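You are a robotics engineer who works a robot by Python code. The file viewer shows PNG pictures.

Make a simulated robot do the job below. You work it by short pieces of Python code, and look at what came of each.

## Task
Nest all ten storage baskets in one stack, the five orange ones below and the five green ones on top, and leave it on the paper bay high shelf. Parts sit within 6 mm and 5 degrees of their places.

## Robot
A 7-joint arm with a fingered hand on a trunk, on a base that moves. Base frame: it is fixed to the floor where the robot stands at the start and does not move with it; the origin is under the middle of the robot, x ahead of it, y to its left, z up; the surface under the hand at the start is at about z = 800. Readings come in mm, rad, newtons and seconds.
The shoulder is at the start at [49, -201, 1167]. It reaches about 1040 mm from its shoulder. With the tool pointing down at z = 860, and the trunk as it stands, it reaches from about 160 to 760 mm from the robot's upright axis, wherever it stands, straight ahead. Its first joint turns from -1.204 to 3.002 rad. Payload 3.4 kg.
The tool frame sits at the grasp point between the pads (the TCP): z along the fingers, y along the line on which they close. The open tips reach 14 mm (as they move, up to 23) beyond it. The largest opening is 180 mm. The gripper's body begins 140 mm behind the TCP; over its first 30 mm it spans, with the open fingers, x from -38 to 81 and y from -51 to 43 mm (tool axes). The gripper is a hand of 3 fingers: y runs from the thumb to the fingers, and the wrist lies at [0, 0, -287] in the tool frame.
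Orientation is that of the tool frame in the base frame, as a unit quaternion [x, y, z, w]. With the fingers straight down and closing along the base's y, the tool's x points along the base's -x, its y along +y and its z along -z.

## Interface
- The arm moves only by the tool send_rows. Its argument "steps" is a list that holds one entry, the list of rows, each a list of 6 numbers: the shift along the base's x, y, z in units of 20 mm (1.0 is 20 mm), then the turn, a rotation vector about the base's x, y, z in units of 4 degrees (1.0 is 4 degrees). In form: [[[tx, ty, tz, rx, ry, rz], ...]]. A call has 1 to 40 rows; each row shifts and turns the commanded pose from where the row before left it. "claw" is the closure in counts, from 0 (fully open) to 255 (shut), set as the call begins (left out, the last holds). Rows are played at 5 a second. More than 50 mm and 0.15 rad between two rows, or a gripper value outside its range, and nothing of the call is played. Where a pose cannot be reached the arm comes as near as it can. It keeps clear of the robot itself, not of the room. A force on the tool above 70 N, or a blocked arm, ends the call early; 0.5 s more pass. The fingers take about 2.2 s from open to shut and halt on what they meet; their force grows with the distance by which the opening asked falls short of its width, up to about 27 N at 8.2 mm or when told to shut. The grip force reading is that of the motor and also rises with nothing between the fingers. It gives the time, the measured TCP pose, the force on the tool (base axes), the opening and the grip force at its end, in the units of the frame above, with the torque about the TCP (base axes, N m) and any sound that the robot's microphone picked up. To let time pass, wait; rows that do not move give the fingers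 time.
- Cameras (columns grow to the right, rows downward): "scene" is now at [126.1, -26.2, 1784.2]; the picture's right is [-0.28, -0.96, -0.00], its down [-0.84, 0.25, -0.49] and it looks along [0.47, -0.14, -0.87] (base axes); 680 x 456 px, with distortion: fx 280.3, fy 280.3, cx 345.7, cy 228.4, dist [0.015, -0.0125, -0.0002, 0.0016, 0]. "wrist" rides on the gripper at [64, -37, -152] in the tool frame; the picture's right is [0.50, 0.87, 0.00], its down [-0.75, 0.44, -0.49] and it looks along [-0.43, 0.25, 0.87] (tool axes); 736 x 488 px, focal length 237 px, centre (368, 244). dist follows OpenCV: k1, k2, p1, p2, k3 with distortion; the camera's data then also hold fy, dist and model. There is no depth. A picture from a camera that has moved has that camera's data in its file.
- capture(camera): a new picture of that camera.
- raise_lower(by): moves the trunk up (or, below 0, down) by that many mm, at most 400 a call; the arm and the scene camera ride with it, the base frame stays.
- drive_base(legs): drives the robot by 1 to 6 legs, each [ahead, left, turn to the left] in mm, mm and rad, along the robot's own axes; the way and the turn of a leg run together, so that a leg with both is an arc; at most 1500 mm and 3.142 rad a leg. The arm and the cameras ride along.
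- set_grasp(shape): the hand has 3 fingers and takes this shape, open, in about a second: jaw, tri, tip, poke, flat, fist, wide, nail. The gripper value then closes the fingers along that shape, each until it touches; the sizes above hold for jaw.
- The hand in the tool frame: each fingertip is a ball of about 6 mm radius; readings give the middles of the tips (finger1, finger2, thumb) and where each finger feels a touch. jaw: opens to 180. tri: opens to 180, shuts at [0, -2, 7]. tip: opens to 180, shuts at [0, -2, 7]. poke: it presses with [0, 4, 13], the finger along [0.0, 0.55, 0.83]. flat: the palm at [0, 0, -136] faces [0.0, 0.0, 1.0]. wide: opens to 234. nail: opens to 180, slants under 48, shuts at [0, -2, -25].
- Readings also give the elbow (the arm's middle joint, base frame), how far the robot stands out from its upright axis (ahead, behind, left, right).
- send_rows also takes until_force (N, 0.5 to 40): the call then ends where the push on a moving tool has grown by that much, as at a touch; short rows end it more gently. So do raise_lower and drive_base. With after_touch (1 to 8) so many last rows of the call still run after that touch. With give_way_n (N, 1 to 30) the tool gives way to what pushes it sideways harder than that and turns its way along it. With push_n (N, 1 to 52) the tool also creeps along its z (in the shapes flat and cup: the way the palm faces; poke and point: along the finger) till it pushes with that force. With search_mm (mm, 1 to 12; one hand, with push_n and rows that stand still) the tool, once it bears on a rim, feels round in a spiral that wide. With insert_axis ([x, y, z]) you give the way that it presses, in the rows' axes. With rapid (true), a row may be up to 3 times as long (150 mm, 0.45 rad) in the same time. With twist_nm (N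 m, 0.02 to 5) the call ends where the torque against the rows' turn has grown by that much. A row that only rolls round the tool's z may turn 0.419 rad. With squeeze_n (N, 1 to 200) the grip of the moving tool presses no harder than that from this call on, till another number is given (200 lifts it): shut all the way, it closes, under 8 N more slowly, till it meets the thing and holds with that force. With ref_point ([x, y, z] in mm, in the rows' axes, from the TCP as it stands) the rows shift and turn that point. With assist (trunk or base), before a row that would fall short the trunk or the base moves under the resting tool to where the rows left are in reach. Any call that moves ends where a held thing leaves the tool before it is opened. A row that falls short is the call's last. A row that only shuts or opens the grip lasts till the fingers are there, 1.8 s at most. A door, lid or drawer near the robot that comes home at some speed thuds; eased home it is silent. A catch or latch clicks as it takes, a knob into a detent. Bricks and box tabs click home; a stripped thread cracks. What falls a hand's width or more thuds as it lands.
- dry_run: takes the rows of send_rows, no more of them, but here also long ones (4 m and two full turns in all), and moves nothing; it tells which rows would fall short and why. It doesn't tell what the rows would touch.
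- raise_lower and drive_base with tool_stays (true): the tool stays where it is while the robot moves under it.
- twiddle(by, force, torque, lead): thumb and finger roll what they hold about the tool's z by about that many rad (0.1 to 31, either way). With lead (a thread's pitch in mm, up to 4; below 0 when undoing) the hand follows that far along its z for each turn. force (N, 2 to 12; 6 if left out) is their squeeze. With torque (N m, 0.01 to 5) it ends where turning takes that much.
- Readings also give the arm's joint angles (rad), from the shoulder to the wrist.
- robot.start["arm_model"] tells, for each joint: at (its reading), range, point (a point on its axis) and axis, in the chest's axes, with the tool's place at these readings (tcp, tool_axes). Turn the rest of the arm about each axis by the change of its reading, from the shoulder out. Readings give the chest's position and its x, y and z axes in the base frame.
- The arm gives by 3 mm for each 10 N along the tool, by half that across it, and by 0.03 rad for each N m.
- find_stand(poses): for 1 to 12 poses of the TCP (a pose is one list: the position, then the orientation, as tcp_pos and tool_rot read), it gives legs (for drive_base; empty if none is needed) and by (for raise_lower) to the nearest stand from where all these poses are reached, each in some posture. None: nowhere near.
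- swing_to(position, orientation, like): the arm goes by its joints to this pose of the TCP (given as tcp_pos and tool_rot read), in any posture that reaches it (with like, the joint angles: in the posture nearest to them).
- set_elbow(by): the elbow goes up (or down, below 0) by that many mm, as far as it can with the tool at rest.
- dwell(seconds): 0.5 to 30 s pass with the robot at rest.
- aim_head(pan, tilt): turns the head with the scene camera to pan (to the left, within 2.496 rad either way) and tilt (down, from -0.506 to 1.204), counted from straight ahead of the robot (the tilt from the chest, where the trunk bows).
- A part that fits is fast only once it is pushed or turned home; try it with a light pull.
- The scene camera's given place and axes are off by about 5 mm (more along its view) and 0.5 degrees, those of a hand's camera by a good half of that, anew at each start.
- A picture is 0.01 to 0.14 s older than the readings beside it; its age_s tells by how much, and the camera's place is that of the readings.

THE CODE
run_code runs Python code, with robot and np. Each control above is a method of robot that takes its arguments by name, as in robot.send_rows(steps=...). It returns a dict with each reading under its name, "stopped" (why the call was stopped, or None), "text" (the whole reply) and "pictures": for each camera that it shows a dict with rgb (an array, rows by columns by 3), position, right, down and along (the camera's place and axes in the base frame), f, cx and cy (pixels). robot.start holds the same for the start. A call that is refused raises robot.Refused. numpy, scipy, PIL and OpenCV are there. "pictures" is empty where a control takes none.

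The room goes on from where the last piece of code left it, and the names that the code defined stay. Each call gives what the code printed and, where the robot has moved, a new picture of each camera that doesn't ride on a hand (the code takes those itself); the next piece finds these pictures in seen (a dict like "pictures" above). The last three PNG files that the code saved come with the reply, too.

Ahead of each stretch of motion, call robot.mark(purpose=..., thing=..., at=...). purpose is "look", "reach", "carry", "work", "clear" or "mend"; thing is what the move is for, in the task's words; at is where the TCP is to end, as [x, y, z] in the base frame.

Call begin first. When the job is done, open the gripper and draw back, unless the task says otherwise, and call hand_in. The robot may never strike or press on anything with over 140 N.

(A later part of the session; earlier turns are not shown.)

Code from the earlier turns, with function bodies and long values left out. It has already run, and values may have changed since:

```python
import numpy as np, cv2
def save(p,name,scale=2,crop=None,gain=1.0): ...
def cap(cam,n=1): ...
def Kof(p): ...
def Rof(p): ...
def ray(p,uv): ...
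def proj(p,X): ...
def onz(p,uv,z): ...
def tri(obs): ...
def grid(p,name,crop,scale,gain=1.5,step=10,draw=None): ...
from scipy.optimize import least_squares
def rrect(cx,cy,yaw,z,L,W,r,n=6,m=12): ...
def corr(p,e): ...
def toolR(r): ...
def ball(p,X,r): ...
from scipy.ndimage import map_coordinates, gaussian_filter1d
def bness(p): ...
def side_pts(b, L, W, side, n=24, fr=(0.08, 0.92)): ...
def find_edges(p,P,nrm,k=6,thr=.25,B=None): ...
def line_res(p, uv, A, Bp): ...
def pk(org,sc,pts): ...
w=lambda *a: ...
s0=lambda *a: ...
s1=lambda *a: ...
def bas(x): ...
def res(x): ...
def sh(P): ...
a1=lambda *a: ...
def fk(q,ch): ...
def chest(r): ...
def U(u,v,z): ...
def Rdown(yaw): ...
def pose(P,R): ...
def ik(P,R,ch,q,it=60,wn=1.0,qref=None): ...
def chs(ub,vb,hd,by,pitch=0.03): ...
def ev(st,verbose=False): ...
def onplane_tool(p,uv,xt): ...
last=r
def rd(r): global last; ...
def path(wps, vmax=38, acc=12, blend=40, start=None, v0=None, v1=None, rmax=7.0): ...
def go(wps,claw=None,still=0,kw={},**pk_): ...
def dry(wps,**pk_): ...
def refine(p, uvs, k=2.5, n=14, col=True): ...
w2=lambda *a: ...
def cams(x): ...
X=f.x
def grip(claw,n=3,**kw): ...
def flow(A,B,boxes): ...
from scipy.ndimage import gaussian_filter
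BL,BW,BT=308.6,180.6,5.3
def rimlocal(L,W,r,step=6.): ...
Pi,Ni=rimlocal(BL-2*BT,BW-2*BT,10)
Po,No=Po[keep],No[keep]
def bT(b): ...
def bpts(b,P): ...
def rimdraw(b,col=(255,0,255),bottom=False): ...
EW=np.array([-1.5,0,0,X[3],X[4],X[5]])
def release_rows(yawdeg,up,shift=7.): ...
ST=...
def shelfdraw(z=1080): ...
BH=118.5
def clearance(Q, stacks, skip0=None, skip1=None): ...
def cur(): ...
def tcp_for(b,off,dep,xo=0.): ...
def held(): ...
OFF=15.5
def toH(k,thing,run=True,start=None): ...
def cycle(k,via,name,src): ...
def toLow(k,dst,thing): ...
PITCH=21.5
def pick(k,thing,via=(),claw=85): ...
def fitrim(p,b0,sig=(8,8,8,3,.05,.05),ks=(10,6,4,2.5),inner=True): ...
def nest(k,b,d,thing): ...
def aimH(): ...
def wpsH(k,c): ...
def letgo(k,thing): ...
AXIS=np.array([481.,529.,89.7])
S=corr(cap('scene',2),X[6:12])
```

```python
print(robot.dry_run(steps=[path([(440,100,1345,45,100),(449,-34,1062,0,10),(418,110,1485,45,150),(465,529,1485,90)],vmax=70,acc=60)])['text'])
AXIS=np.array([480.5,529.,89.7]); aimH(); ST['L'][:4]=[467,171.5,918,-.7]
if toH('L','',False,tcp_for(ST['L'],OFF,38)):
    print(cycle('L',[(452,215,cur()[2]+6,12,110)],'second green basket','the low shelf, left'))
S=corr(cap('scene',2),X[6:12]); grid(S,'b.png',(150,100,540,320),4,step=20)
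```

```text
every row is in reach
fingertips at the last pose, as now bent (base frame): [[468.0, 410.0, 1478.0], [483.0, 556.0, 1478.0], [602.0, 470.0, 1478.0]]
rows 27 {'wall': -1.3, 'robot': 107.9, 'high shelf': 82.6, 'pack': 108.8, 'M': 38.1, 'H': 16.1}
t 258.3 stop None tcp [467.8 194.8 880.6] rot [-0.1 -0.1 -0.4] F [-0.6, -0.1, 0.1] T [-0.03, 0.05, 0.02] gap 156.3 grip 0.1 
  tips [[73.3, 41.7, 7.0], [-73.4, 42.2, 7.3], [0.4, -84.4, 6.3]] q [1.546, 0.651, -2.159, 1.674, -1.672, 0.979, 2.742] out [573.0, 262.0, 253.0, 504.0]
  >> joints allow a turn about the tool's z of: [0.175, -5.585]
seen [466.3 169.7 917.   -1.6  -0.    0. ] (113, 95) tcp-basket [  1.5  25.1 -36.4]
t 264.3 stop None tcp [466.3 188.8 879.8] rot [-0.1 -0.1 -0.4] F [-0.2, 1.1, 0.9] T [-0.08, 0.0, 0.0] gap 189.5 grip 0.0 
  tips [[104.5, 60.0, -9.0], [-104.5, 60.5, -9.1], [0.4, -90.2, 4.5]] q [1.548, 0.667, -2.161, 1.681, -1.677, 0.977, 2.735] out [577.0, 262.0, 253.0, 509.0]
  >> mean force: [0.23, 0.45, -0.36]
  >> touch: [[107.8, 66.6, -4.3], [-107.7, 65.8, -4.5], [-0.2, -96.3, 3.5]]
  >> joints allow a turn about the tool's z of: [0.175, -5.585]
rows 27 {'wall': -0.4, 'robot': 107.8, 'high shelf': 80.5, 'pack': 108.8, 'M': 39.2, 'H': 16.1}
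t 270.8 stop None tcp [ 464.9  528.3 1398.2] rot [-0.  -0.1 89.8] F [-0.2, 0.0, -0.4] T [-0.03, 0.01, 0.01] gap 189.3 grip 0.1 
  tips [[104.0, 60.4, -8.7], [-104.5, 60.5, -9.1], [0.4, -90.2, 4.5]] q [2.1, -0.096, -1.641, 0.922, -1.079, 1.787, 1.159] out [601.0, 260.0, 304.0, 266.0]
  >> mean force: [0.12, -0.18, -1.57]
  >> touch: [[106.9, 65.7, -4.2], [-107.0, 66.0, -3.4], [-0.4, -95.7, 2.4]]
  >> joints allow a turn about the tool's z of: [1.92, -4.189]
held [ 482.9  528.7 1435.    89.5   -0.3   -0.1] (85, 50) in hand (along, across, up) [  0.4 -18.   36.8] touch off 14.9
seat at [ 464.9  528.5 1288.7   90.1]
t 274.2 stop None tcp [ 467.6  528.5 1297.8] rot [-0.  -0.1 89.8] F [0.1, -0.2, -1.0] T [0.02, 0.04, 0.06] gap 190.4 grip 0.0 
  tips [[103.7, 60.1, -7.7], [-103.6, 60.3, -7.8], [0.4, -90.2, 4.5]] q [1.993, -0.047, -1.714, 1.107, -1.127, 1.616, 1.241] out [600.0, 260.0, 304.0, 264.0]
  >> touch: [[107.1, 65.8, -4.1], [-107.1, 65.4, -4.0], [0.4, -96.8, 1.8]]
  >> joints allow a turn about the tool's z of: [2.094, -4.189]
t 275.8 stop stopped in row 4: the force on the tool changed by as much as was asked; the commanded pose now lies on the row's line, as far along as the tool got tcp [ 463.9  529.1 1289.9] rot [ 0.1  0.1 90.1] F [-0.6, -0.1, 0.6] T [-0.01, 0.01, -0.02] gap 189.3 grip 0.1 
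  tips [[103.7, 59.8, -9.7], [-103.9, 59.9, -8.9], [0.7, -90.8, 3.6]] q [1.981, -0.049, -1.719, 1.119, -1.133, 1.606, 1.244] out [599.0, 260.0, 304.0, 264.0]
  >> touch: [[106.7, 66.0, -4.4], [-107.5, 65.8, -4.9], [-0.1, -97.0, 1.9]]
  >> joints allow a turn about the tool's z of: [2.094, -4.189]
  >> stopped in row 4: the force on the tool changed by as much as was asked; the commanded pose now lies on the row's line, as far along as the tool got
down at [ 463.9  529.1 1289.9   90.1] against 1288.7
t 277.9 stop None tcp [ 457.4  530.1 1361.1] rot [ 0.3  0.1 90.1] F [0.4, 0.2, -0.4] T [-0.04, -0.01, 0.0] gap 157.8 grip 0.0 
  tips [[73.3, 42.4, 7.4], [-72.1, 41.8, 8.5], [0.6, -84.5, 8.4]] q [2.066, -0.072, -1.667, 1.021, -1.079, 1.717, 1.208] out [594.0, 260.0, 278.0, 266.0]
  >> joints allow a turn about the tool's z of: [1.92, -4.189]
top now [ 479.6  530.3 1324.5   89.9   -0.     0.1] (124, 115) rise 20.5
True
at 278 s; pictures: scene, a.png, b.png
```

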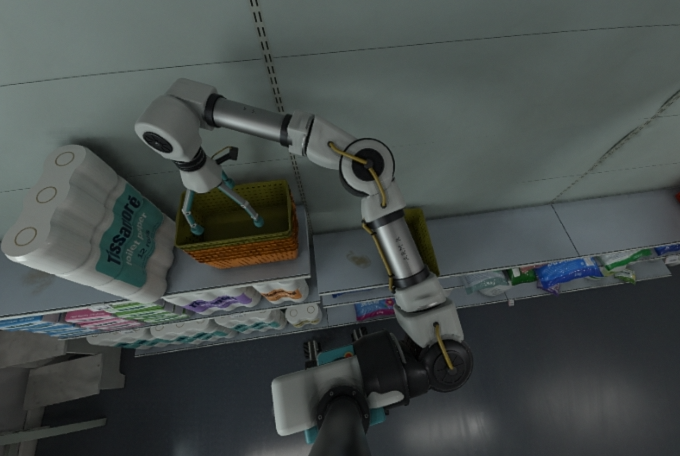

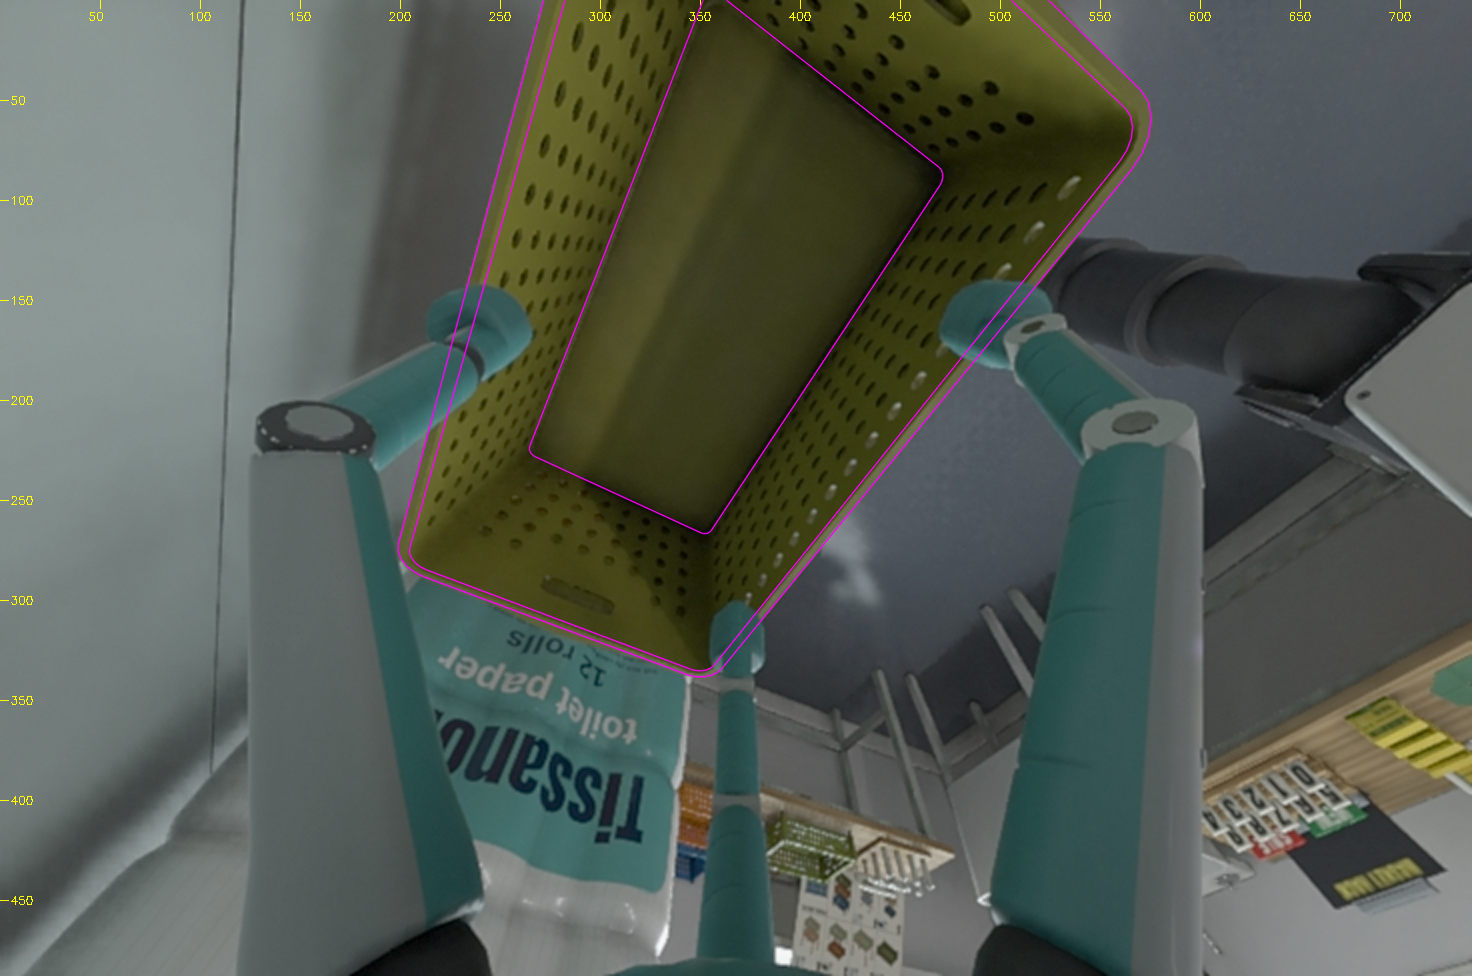

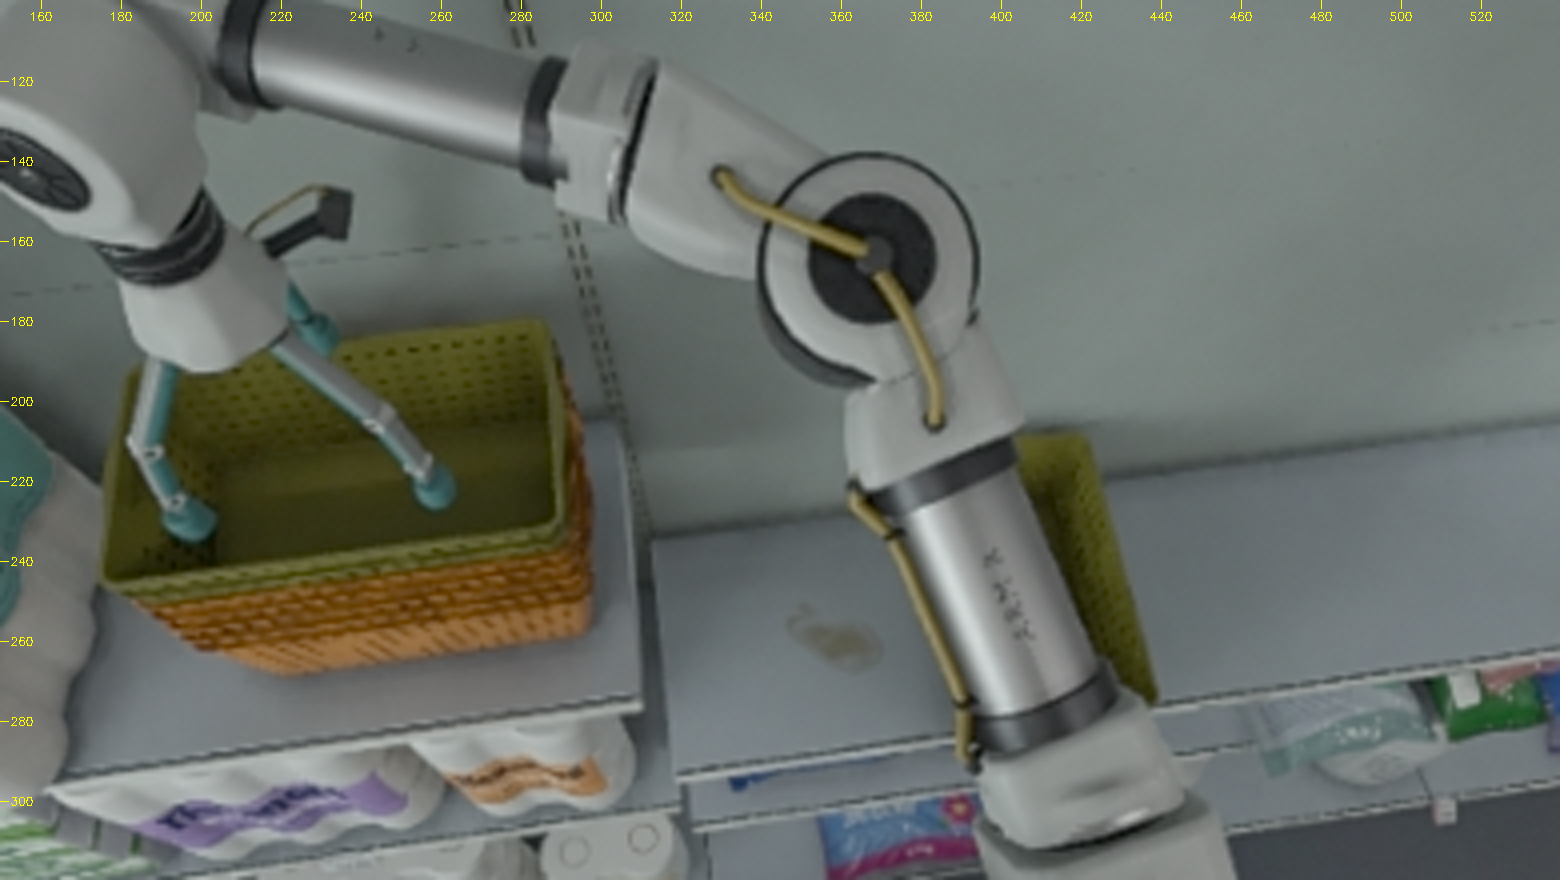

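```python
aimH(); print(ST['M'])
if toH('M','',False,tcp_for(ST['M'],OFF,38)):
    print(cycle('M',[(448,215,cur()[2]+8,45,140)],'third green basket','the middle stack'))
S=corr(cap('scene',2),X[6:12]); grid(S,'b.png',(130,100,520,320),4,step=20)
```

```text
[456.463 -49.706 960.668  -1.803   0.      0.   ]
rows 28 {'wall': 9.3, 'robot': 111.7, 'high shelf': 229.8, 'pack': 108.2, 'H': 16.1, 'M': 1.5}
t 283.1 stop None tcp [457.9 -28.  921.7] rot [-0.3  0.5 -1.9] F [0.1, -0.4, -0.2] T [0.02, 0.03, 0.0] gap 157.8 grip 0.1 
  tips [[73.3, 42.4, 7.4], [-73.7, 41.4, 7.1], [0.6, -84.5, 8.4]] q [1.611, 1.199, -2.14, 1.737, -1.662, 1.054, 2.264] out [523.0, 264.0, 253.0, 635.0]
  >> joints allow a turn about the tool's z of: [0.698, -5.236]
seen [456.7 -48.  960.1  -2.    0.    0. ] (117, 94) tcp-basket [  1.2  20.  -38.4]
t 289.4 stop None tcp [457.7 -30.8 922.4] rot [ 0.   0.2 -1.6] F [-0.4, 0.1, 2.3] T [0.14, -0.11, 0.02] gap 190.1 grip 0.1 
  tips [[105.8, 57.8, -9.2], [-105.0, 58.3, -9.5], [1.1, -92.5, 4.4]] q [1.609, 1.21, -2.138, 1.733, -1.655, 1.049, 2.248] out [549.0, 264.0, 253.0, 636.0]
  >> mean force: [0.06, 0.61, 1.34]
  >> touch: [[108.9, 62.9, -4.1], [-108.0, 63.3, -3.1], [-0.4, -99.2, 4.6]]
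  >> joints allow a turn about the tool's z of: [0.698, -5.236]
rows 28 {'wall': 8.5, 'robot': 111.9, 'high shelf': 228.4, 'pack': 108.2, 'H': 16.1, 'M': 0.0}
t 296.4 stop None tcp [ 465.5  529.3 1420.3] rot [-0.3  0.  89.6] F [-0.3, -0.4, -0.7] T [0.02, 0.02, -0.01] gap 190.1 grip 0.0 
  tips [[103.5, 61.3, -9.8], [-104.5, 61.3, -9.0], [0.4, -91.0, 4.2]] q [2.162, -0.122, -1.702, 0.855, -0.997, 1.801, 1.114] out [600.0, 260.0, 304.0, 268.0]
  >> mean force: [0.12, 0.11, -1.44]
  >> touch: [[107.1, 66.5, -4.0], [-106.9, 66.2, -3.4], [-0.1, -96.7, 0.0]]
  >> joints allow a turn about the tool's z of: [2.269, -4.189]
held [ 481.3  530.8 1455.7   89.6   -1.3   -0.3] (97, 56) in hand (along, across, up) [  1.7 -15.7  35.4] touch off 15.2
seat at [ 465.2  527.9 1311.    89.7]
t 300.2 stop None tcp [ 463.6  528.6 1319.1] rot [ 0.1 -0.  89.7] F [-1.1, -1.0, -1.7] T [0.01, 0.05, -0.03] gap 190.0 grip 0.0 
  tips [[104.3, 60.1, -8.3], [-103.7, 59.8, -9.0], [0.4, -91.0, 4.2]] q [2.051, -0.056, -1.759, 1.086, -1.054, 1.618, 1.213] out [599.0, 260.0, 303.0, 265.0]
  >> touch: [[107.3, 66.3, -3.7], [-107.2, 66.5, -4.7], [0.1, -96.7, -0.2]]
  >> joints allow a turn about the tool's z of: [2.094, -4.189]
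t 301.8 stop stopped in row 4: the force on the tool changed by as much as was asked; the commanded pose now lies on the row's line, as far along as the tool got tcp [ 466.7  526.3 1313.7] rot [ 0.3  0.7 89.9] F [-1.1, 0.2, -0.5] T [-0.07, 0.16, 0.04] gap 190.4 grip 0.1 
  tips [[104.3, 60.1, -8.3], [-103.7, 59.8, -9.0], [0.4, -91.0, 4.2]] q [2.039, -0.059, -1.763, 1.077, -1.054, 1.62, 1.206] out [602.0, 260.0, 303.0, 265.0]
  >> touch: [[106.9, 65.7, -4.1], [-106.3, 65.5, -4.2], [0.6, -96.6, -0.5]]
  >> joints allow a turn about the tool's z of: [2.094, -4.189]
  >> stopped in row 4: the force on the tool changed by as much as was asked; the commanded pose now lies on the row's line, as far along as the tool got
down at [ 466.7  526.3 1313.7   89.9] against 1311.0
t 303.9 stop None tcp [ 458.2  527.7 1385.6] rot [ 0.1  0.1 89.9] F [-0.3, 0.0, -0.4] T [0.04, 0.0, -0.04] gap 155.5 grip 0.1 
  tips [[73.2, 42.3, 7.3], [-72.9, 41.3, 6.8], [0.9, -84.7, 6.9]] q [2.124, -0.08, -1.714, 0.977, -1.011, 1.726, 1.168] out [595.0, 260.0, 276.0, 266.0]
  >> joints allow a turn about the tool's z of: [1.92, -4.189]
top now [ 480.7  528.7 1347.6   89.9   -0.     0.1] (119, 108) rise 22.7
True
at 304 s; pictures: scene, a.png, b.png
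```

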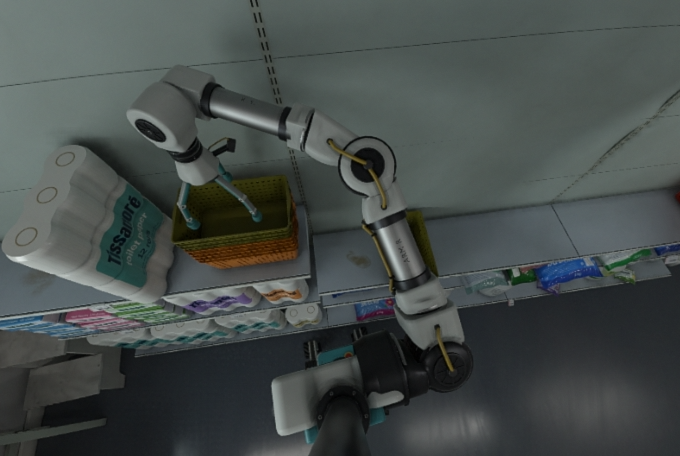

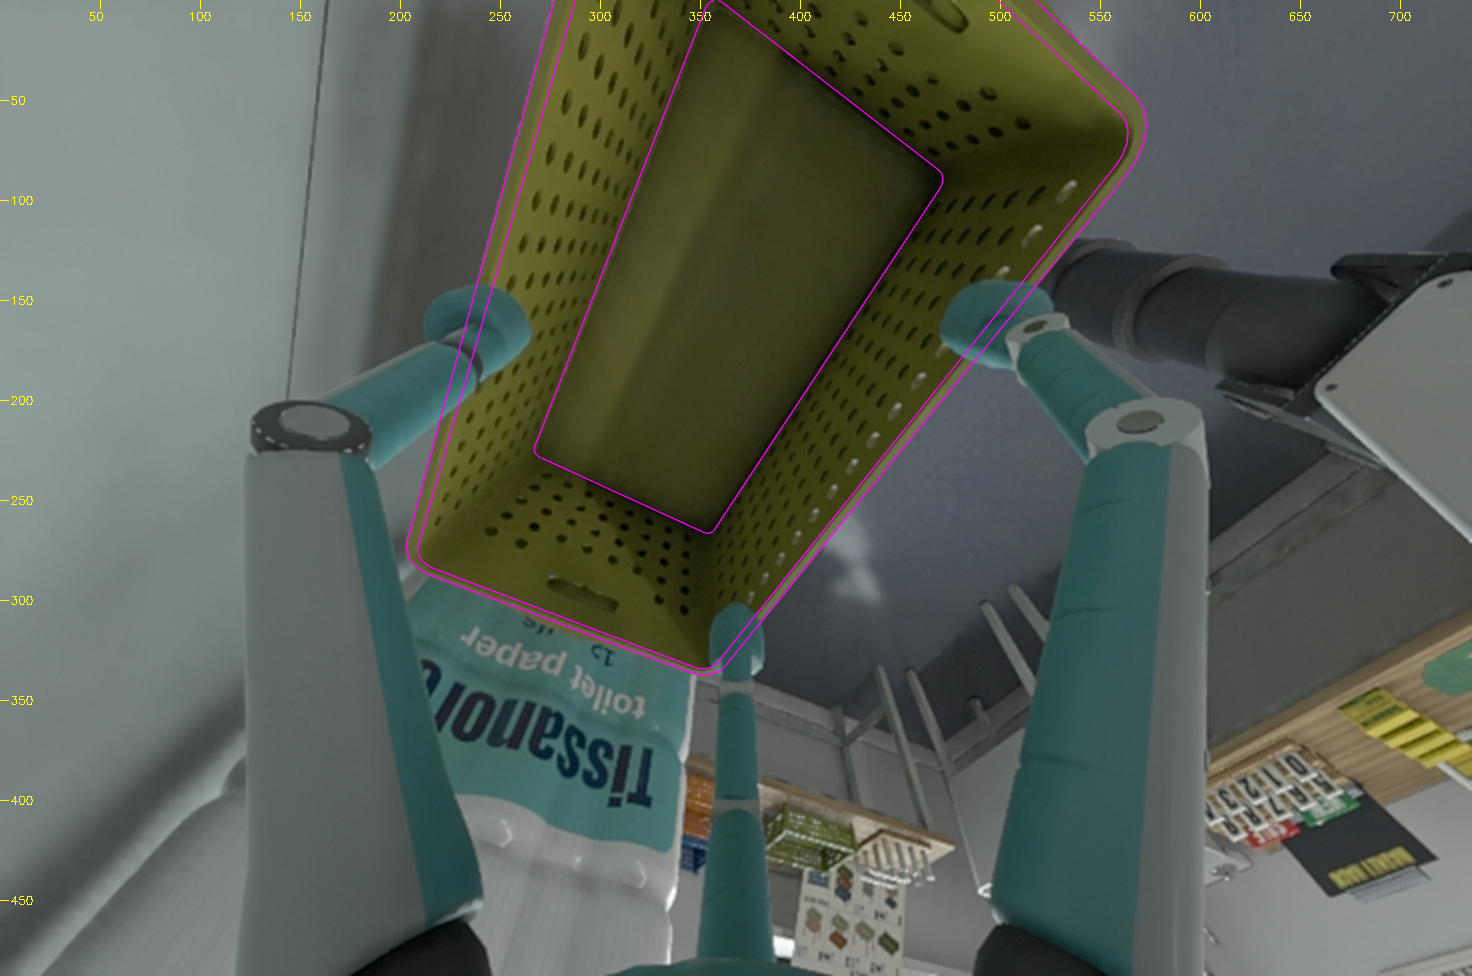

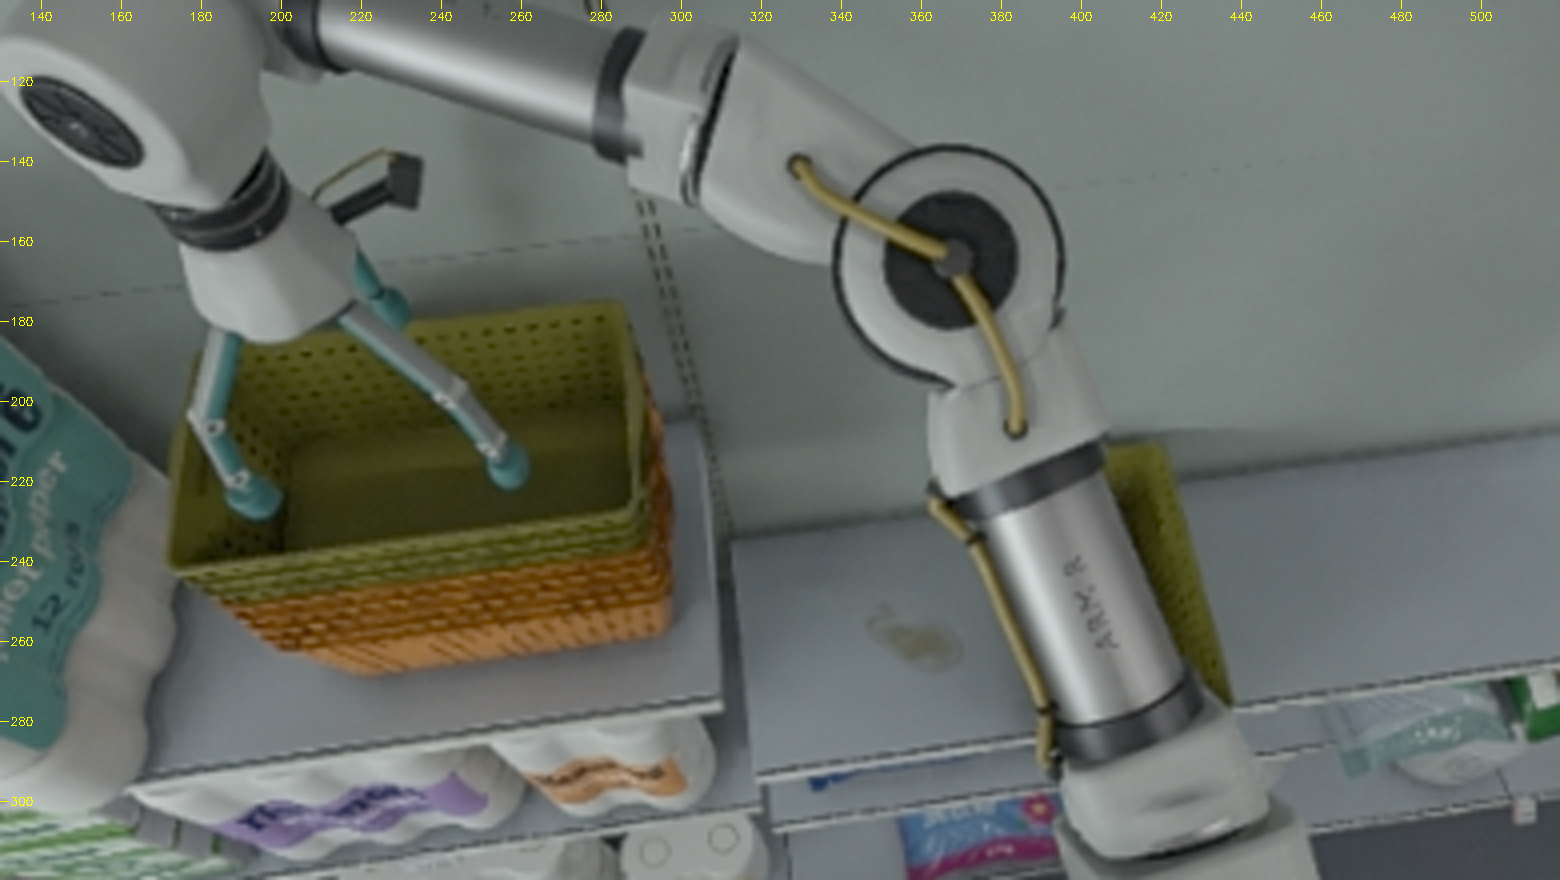

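```python
aimH(); ST['M'][[0,1,3]]=[459,-50,-1.6]
if toH('M','',False,tcp_for(ST['M'],OFF,38)):
    print(cycle('M',[(448,215,cur()[2]+8,45,140)],'fourth green basket','the middle stack'))
S=corr(cap('scene',2),X[6:12]); grid(S,'b.png',(130,100,520,320),4,step=20)
```

```text
rows 29 {'wall': 6.8, 'robot': 112.2, 'high shelf': 235.5, 'pack': 108.8, 'H': 16.1, 'M': 1.8}
t 309.3 stop None tcp [461.8 -28.4 901.6] rot [-0.2  0.  -1.7] F [-0.1, 0.3, 0.2] T [-0.05, 0.04, -0.02] gap 157.0 grip 0.1 
  tips [[73.2, 42.3, 7.3], [-73.4, 41.6, 8.4], [0.9, -84.7, 6.9]] q [1.627, 1.173, -2.201, 1.714, -1.651, 0.997, 2.265] out [524.0, 264.0, 253.0, 632.0]
  >> joints allow a turn about the tool's z of: [0.698, -5.236]
seen [456.8 -52.3 937.5  -2.2  -0.    0. ] (112, 88) tcp-basket [  5.   23.9 -35.9]
t 315.4 stop None tcp [461.  -32.6 901.1] rot [-0.2  0.  -1.7] F [-0.2, 0.0, -1.3] T [0.01, 0.0, 0.01] gap 190.3 grip 0.1 
  tips [[105.9, 59.7, -8.4], [-105.4, 59.0, -9.1], [-0.5, -90.9, 3.9]] q [1.625, 1.194, -2.183, 1.719, -1.653, 1.014, 2.25] out [551.0, 264.0, 253.0, 634.0]
  >> mean force: [-0.15, 0.22, -1.13]
  >> touch: [[109.3, 64.8, -4.3], [-107.9, 65.0, -5.1], [0.0, -97.1, 5.4]]
  >> joints allow a turn about the tool's z of: [0.698, -5.236]
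rows 29 {'wall': 5.2, 'robot': 112.6, 'high shelf': 234.8, 'pack': 108.8, 'H': 16.1, 'M': 1.7}
t 322.3 stop None tcp [ 464.4  529.  1442.2] rot [ 0.4 -0.  89.8] F [0.8, -1.5, -1.9] T [0.01, 0.02, -0.01] gap 190.8 grip 0.0 
  tips [[104.1, 58.6, -8.9], [-105.0, 58.3, -7.6], [-0.5, -90.9, 3.9]] q [2.201, -0.147, -1.724, 0.777, -0.951, 1.841, 1.068] out [601.0, 260.0, 306.0, 269.0]
  >> mean force: [-0.05, 0.02, -1.68]
  >> touch: [[108.4, 65.4, -4.0], [-107.6, 64.9, -4.2], [-0.9, -97.0, 4.8]]
  >> joints allow a turn about the tool's z of: [2.269, -4.014]
held [ 482.5  529.7 1480.    89.3   -0.6    0. ] (96, 63) in hand (along, across, up) [  0.7 -18.1  37.8] touch off 15.9
seat at [ 464.1  528.1 1330.7   90.1]
t 326.5 stop None tcp [ 463.7  527.7 1340.9] rot [-0.1  0.1 90.1] F [0.4, 1.1, -1.5] T [0.03, -0.02, 0.03] gap 190.2 grip 0.0 
  tips [[104.0, 58.7, -8.4], [-104.8, 59.1, -8.8], [0.3, -92.9, 3.8]] q [2.107, -0.07, -1.782, 1.044, -0.995, 1.644, 1.176] out [597.0, 260.0, 304.0, 265.0]
  >> touch: [[106.5, 64.8, -4.6], [-108.0, 65.3, -4.1], [-0.3, -97.1, 5.3]]
  >> joints allow a turn about the tool's z of: [1.92, -4.189]
t 328.1 stop stopped in row 4: the force on the tool changed by as much as was asked; the commanded pose now lies on the row's line, as far along as the tool got tcp [ 465.3  528.1 1331.2] rot [ 0.   0.  90.3] F [-1.2, -0.3, 1.4] T [0.01, -0.01, 0.0] gap 190.2 grip 0.1 
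  tips [[103.9, 60.1, -8.2], [-104.8, 59.1, -8.8], [-0.3, -90.9, 4.1]] q [2.094, -0.066, -1.785, 1.054, -1.002, 1.628, 1.178] out [598.0, 260.0, 304.0, 265.0]
  >> touch: [[106.2, 64.9, -4.5], [-107.5, 64.7, -3.8], [0.0, -96.5, 4.2]]
  >> joints allow a turn about the tool's z of: [1.92, -4.189]
  >> stopped in row 4: the force on the tool changed by as much as was asked; the commanded pose now lies on the row's line, as far along as the tool got
down at [ 465.3  528.1 1331.2   90.3] against 1330.7
t 330.1 stop None tcp [ 458.6  528.4 1404.9] rot [ 0.1 -0.  90.2] F [0.1, 0.8, 0.1] T [-0.01, 0.02, -0.03] gap 157.3 grip 0.1 
  tips [[73.1, 42.3, 7.7], [-72.9, 42.6, 7.6], [0.2, -84.4, 8.5]] q [2.173, -0.103, -1.744, 0.915, -0.956, 1.756, 1.122] out [594.0, 260.0, 277.0, 267.0]
  >> joints allow a turn about the tool's z of: [2.269, -4.189]
top now [ 479.7  527.2 1368.3   89.9   -0.1    0.1] (126, 110) rise 21.3
True
at 330 s; pictures: scene, a.png, b.png
```

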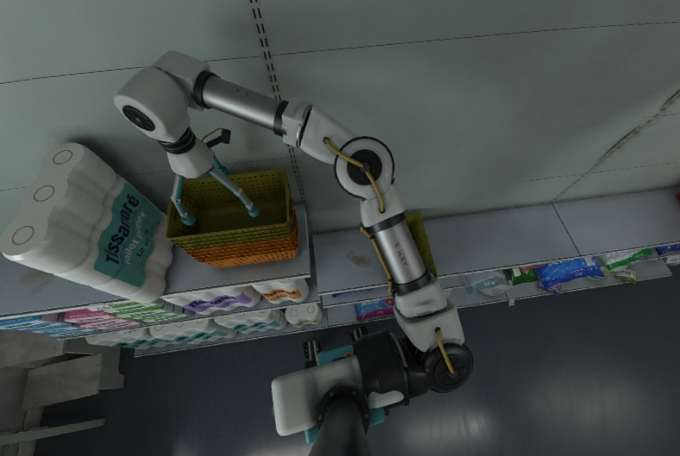

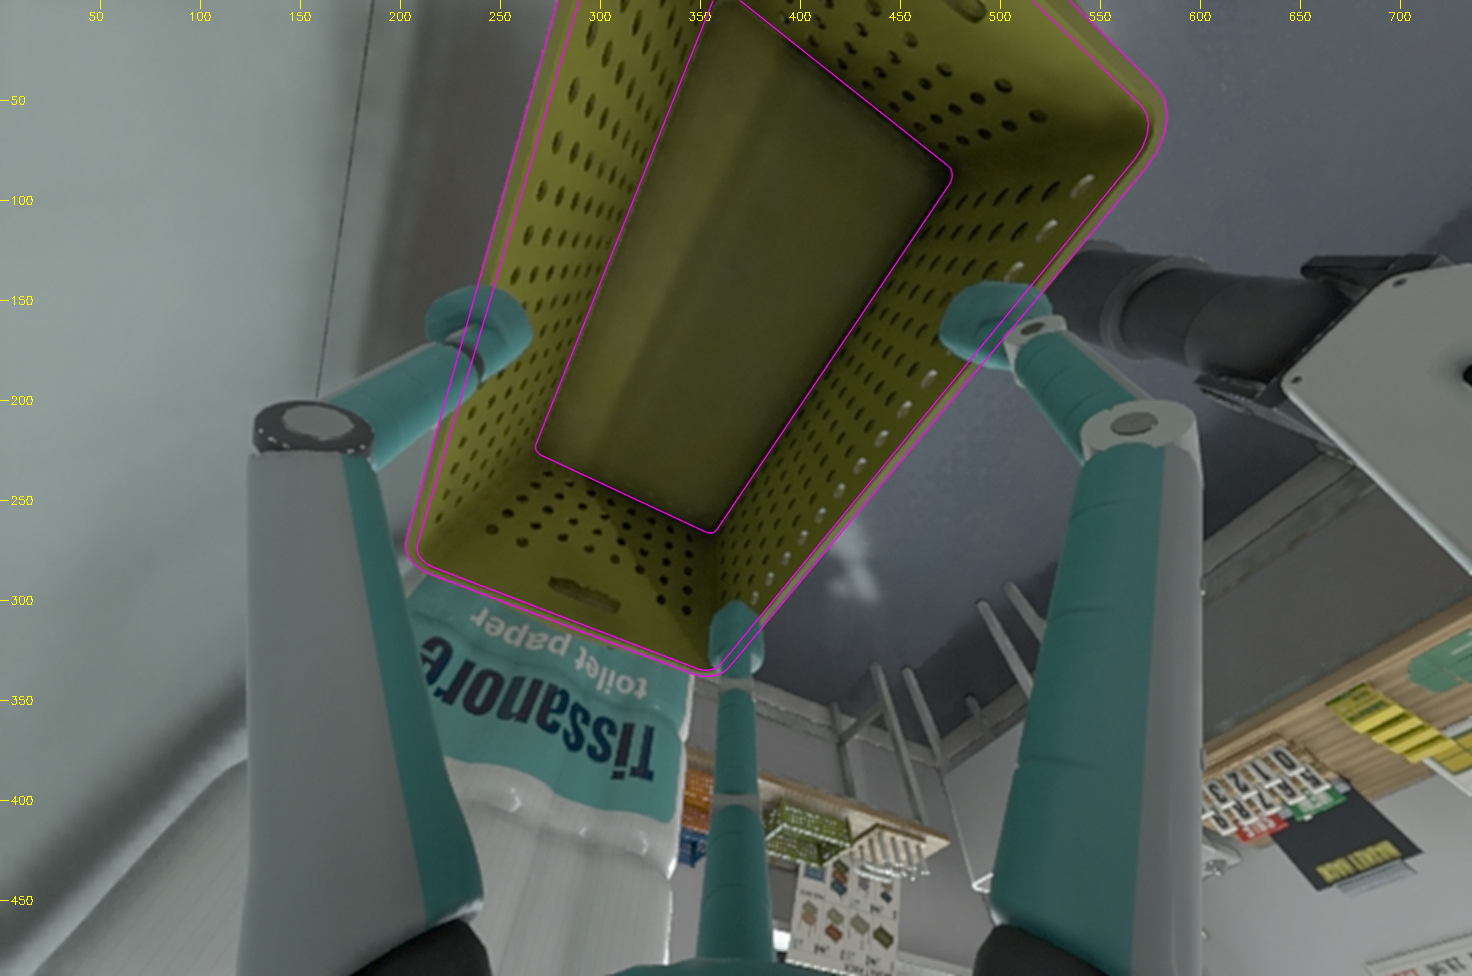

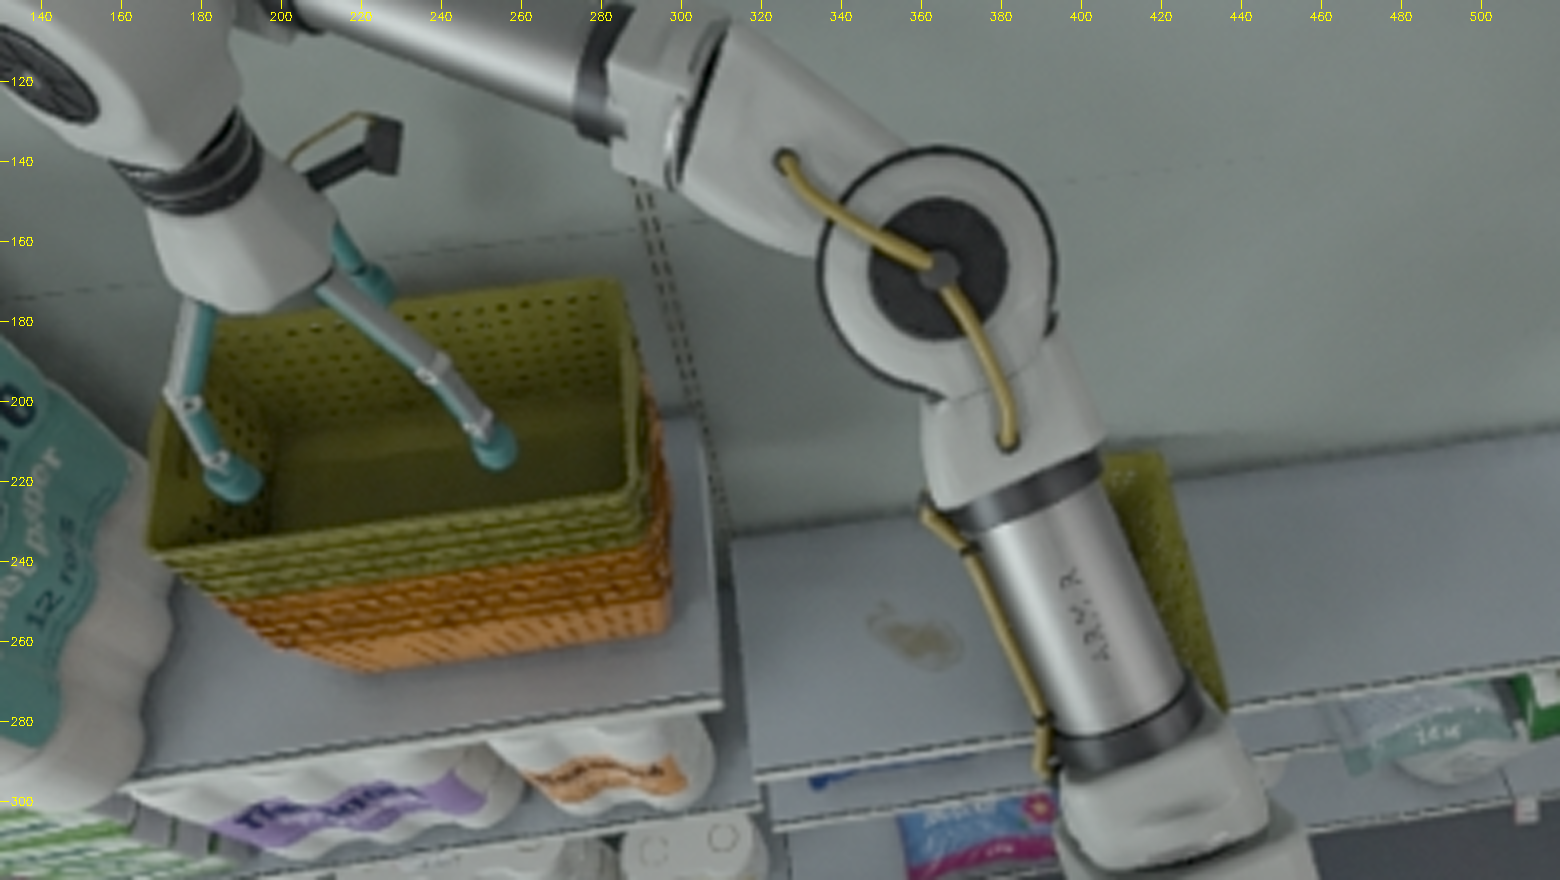

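```python
aimH(); ST['M'][[0,1,3]]=[459,-51,-1.9]
if toH('M','',False,tcp_for(ST['M'],OFF,38)):
    print(cycle('M',[(448,215,cur()[2]+8,45,140)],'fifth green basket','the low shelf, middle'))
S=corr(cap('scene',2),X[6:12]); grid(S,'b.png',(130,100,520,320),4,step=20)
```

```text
rows 30 {'wall': 6.8, 'robot': 112.1, 'high shelf': 241.4, 'pack': 109.4, 'H': 16.1}
t 335.5 stop None tcp [460.2 -29.6 878. ] rot [-0.6  0.3 -1.9] F [0.5, -0.4, -0.2] T [0.01, 0.01, -0.01] gap 156.7 grip 0.1 
  tips [[73.1, 42.3, 7.7], [-72.9, 42.1, 6.8], [0.2, -84.4, 8.5]] q [1.524, 1.143, -2.157, 1.663, -1.676, 0.956, 2.271] out [525.0, 264.0, 253.0, 626.0]
  >> joints allow a turn about the tool's z of: [0.698, -5.236]
seen [456.1 -51.5 916.4  -2.1   0.    0. ] (111, 80) tcp-basket [  4.1  21.9 -38.4]
t 341.6 stop None tcp [460.8 -32.  879.2] rot [-0.7  0.1 -1.9] F [-0.4, 0.1, 1.2] T [-0.1, 0.02, 0.05] gap 189.6 grip 0.0 
  tips [[104.4, 59.5, -9.3], [-103.7, 61.1, -9.2], [0.1, -90.1, 5.0]] q [1.524, 1.147, -2.157, 1.662, -1.677, 0.958, 2.265] out [550.0, 263.0, 253.0, 626.0]
  >> mean force: [-0.08, 0.65, 1.38]
  >> touch: [[107.1, 66.5, -3.7], [-107.5, 66.3, -3.9], [0.2, -95.1, 5.7]]
  >> joints allow a turn about the tool's z of: [0.698, -5.236]
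rows 30 {'wall': 5.5, 'robot': 112.4, 'high shelf': 239.9, 'pack': 109.4, 'H': 16.1}
t 348.7 stop None tcp [ 463.2  529.8 1461.5] rot [ 0.4  0.6 89.4] F [0.0, -0.1, -1.3] T [0.02, -0.01, -0.01] gap 190.3 grip 0.1 
  tips [[104.4, 59.5, -9.3], [-104.2, 59.3, -8.9], [0.1, -90.1, 5.0]] q [2.224, -0.169, -1.742, 0.721, -0.923, 1.876, 1.047] out [600.0, 260.0, 306.0, 270.0]
  >> mean force: [0.29, -0.19, -1.5]
  >> touch: [[107.4, 65.3, -3.8], [-107.1, 66.3, -4.2], [-0.3, -95.7, 5.0]]
  >> joints allow a turn about the tool's z of: [2.269, -4.014]
held [ 479.3  531.9 1499.9   89.2   -0.4    0.2] (103, 73) in hand (along, across, up) [  2.3 -16.1  38.4] touch off 15.0
seat at [ 465.1  526.1 1351.5   89.8]
t 352.5 stop None tcp [ 464.9  524.7 1359.9] rot [-0.1 -0.2 90.1] F [-0.8, 1.3, -0.4] T [-0.1, -0.06, 0.05] gap 189.8 grip 0.0 
  tips [[104.4, 59.5, -9.3], [-104.2, 59.3, -8.9], [0.1, -90.1, 5.0]] q [2.126, -0.066, -1.785, 1.033, -0.981, 1.651, 1.166] out [597.0, 260.0, 301.0, 265.0]
  >> touch: [[107.7, 65.7, -3.8], [-107.3, 66.2, -3.7], [-0.6, -96.3, 5.2]]
  >> joints allow a turn about the tool's z of: [2.094, -4.189]
t 354.2 stop stopped in row 4: the force on the tool changed by as much as was asked; the commanded pose now lies on the row's line, as far along as the tool got tcp [ 466.9  525.9 1352.1] rot [-0.4 -0.4 90. ] F [-0.2, 1.7, 0.6] T [-0.09, -0.12, 0.07] gap 189.7 grip 0.1 
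  tips [[104.4, 59.5, -9.3], [-104.2, 59.3, -8.9], [0.1, -90.1, 5.0]] q [2.117, -0.065, -1.789, 1.045, -0.99, 1.639, 1.171] out [597.0, 260.0, 302.0, 264.0]
  >> touch: [[107.2, 66.2, -4.7], [-106.6, 66.4, -4.2], [-0.6, -96.2, 4.0]]
  >> joints allow a turn about the tool's z of: [2.094, -4.189]
  >> stopped in row 4: the force on the tool changed by as much as was asked; the commanded pose now lies on the row's line, as far along as the tool got
down at [ 466.9  525.9 1352.1   90. ] against 1351.5
t 356.2 stop None tcp [ 459.9  524.7 1425.7] rot [-0.  -0.4 89.9] F [0.7, 0.0, 0.9] T [-0.02, -0.01, 0.01] gap 156.4 grip 0.1 
  tips [[72.8, 41.7, 8.1], [-72.8, 42.4, 7.9], [0.2, -83.8, 7.0]] q [2.196, -0.105, -1.749, 0.894, -0.942, 1.773, 1.112] out [594.0, 260.0, 273.0, 267.0]
  >> joints allow a turn about the tool's z of: [2.269, -4.189]
top now [ 482.   524.3 1389.1   89.7   -0.     0. ] (138, 111) rise 20.7
True
at 356 s; pictures: scene, a.png, b.png
```

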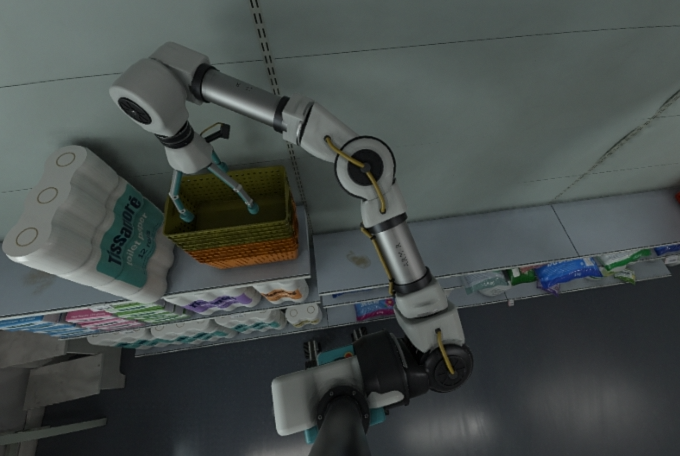

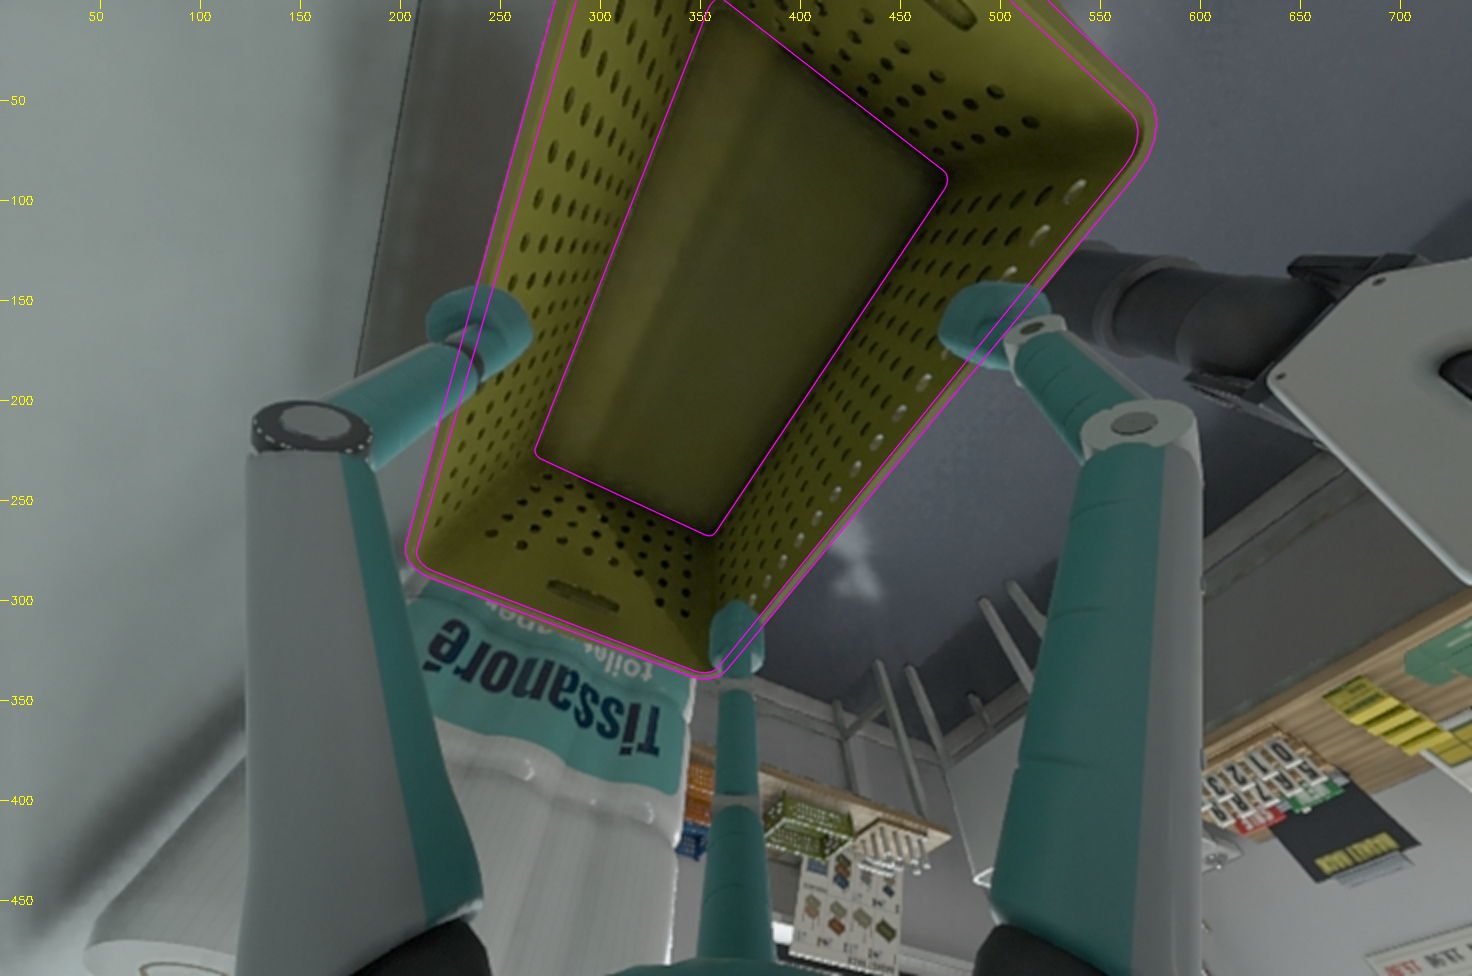

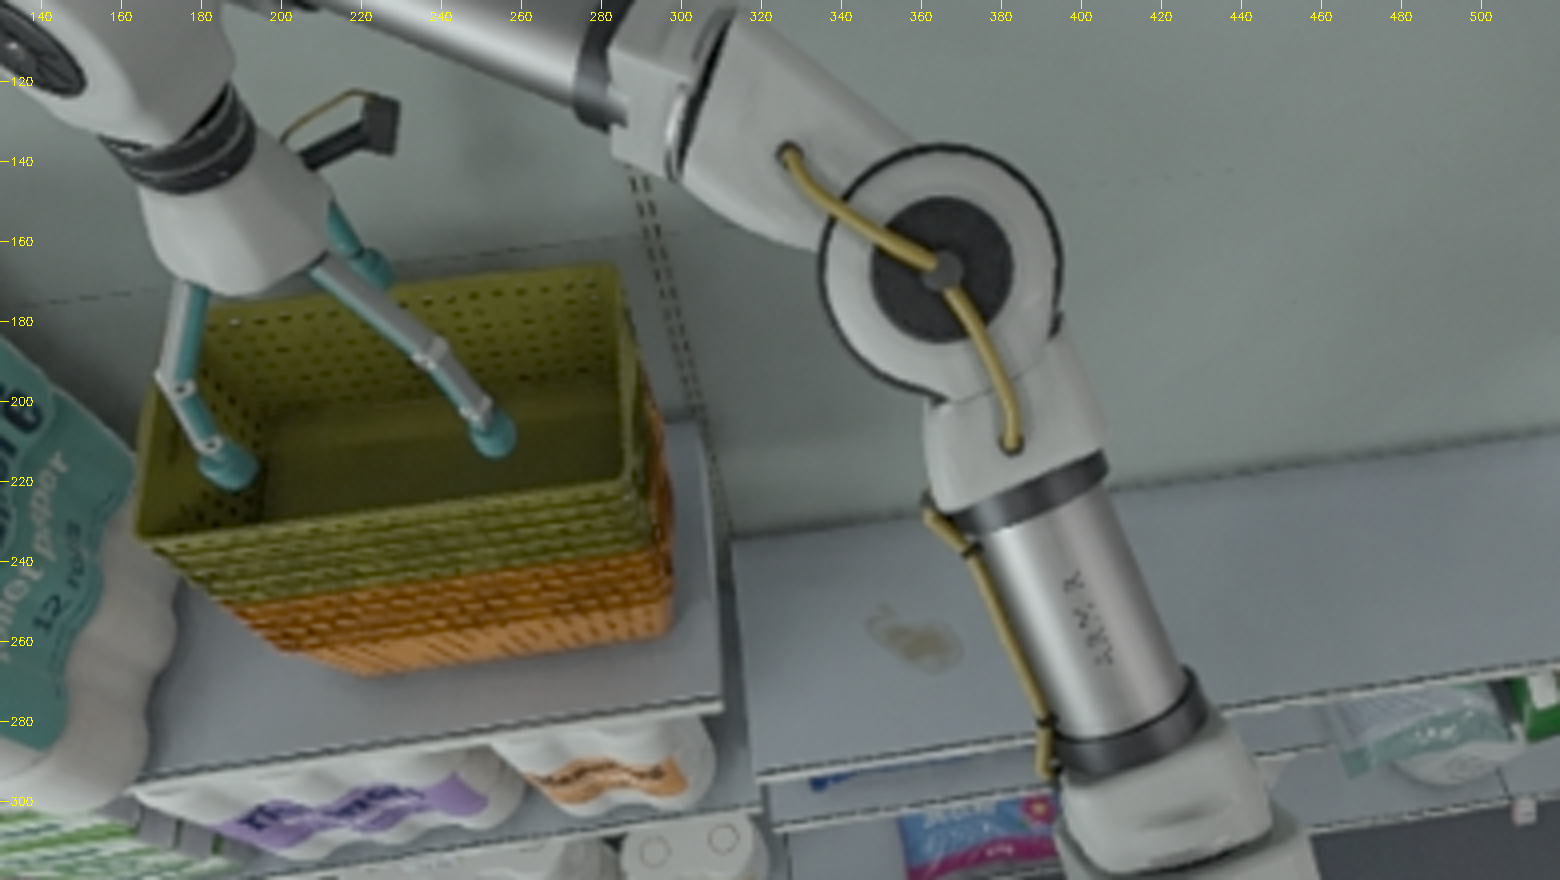

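```python
robot.mark(purpose='clear',thing='stack of ten baskets on the high shelf',at=list(U(400,130,1400).round()))
go([(445,330,1445,80,100),(400,130,1400,65)],claw=0,vmax=40,acc=10)
Wf=corr(cap('wrist',5),EW); Sf=corr(cap('scene',6),X[6:12])
rims=[np.array([480.4,529.1,1197+21.35*i,89.7,0,0]) for i in range(10)]
grid(Wf,'a.png',(180,200,560,488),4,step=20)
grid(Sf,'b.png',(150,155,320,290),9,step=10)
grid(Sf,'c.png',(0,0,680,456),2.2,step=0)
```

```text
t 359.5 stop None tcp [ 401.4  132.2 1398.9] rot [-0.1  0.2 64.7] F [-0.4, -0.4, -0.1] T [0.01, -0.04, -0.03] gap 233.3 grip 0.1 
  tips [[107.9, 61.8, -9.7], [-107.8, 62.9, -9.7], [0.2, -124.1, -8.3]] q [2.344, 0.922, -1.806, 1.826, -1.03, 1.834, 1.463] out [504.0, 263.0, 253.0, 574.0]
  >> joints allow a turn about the tool's z of: [1.745, -4.538]
at 360 s; pictures: scene, a.png, b.png, c.png
```

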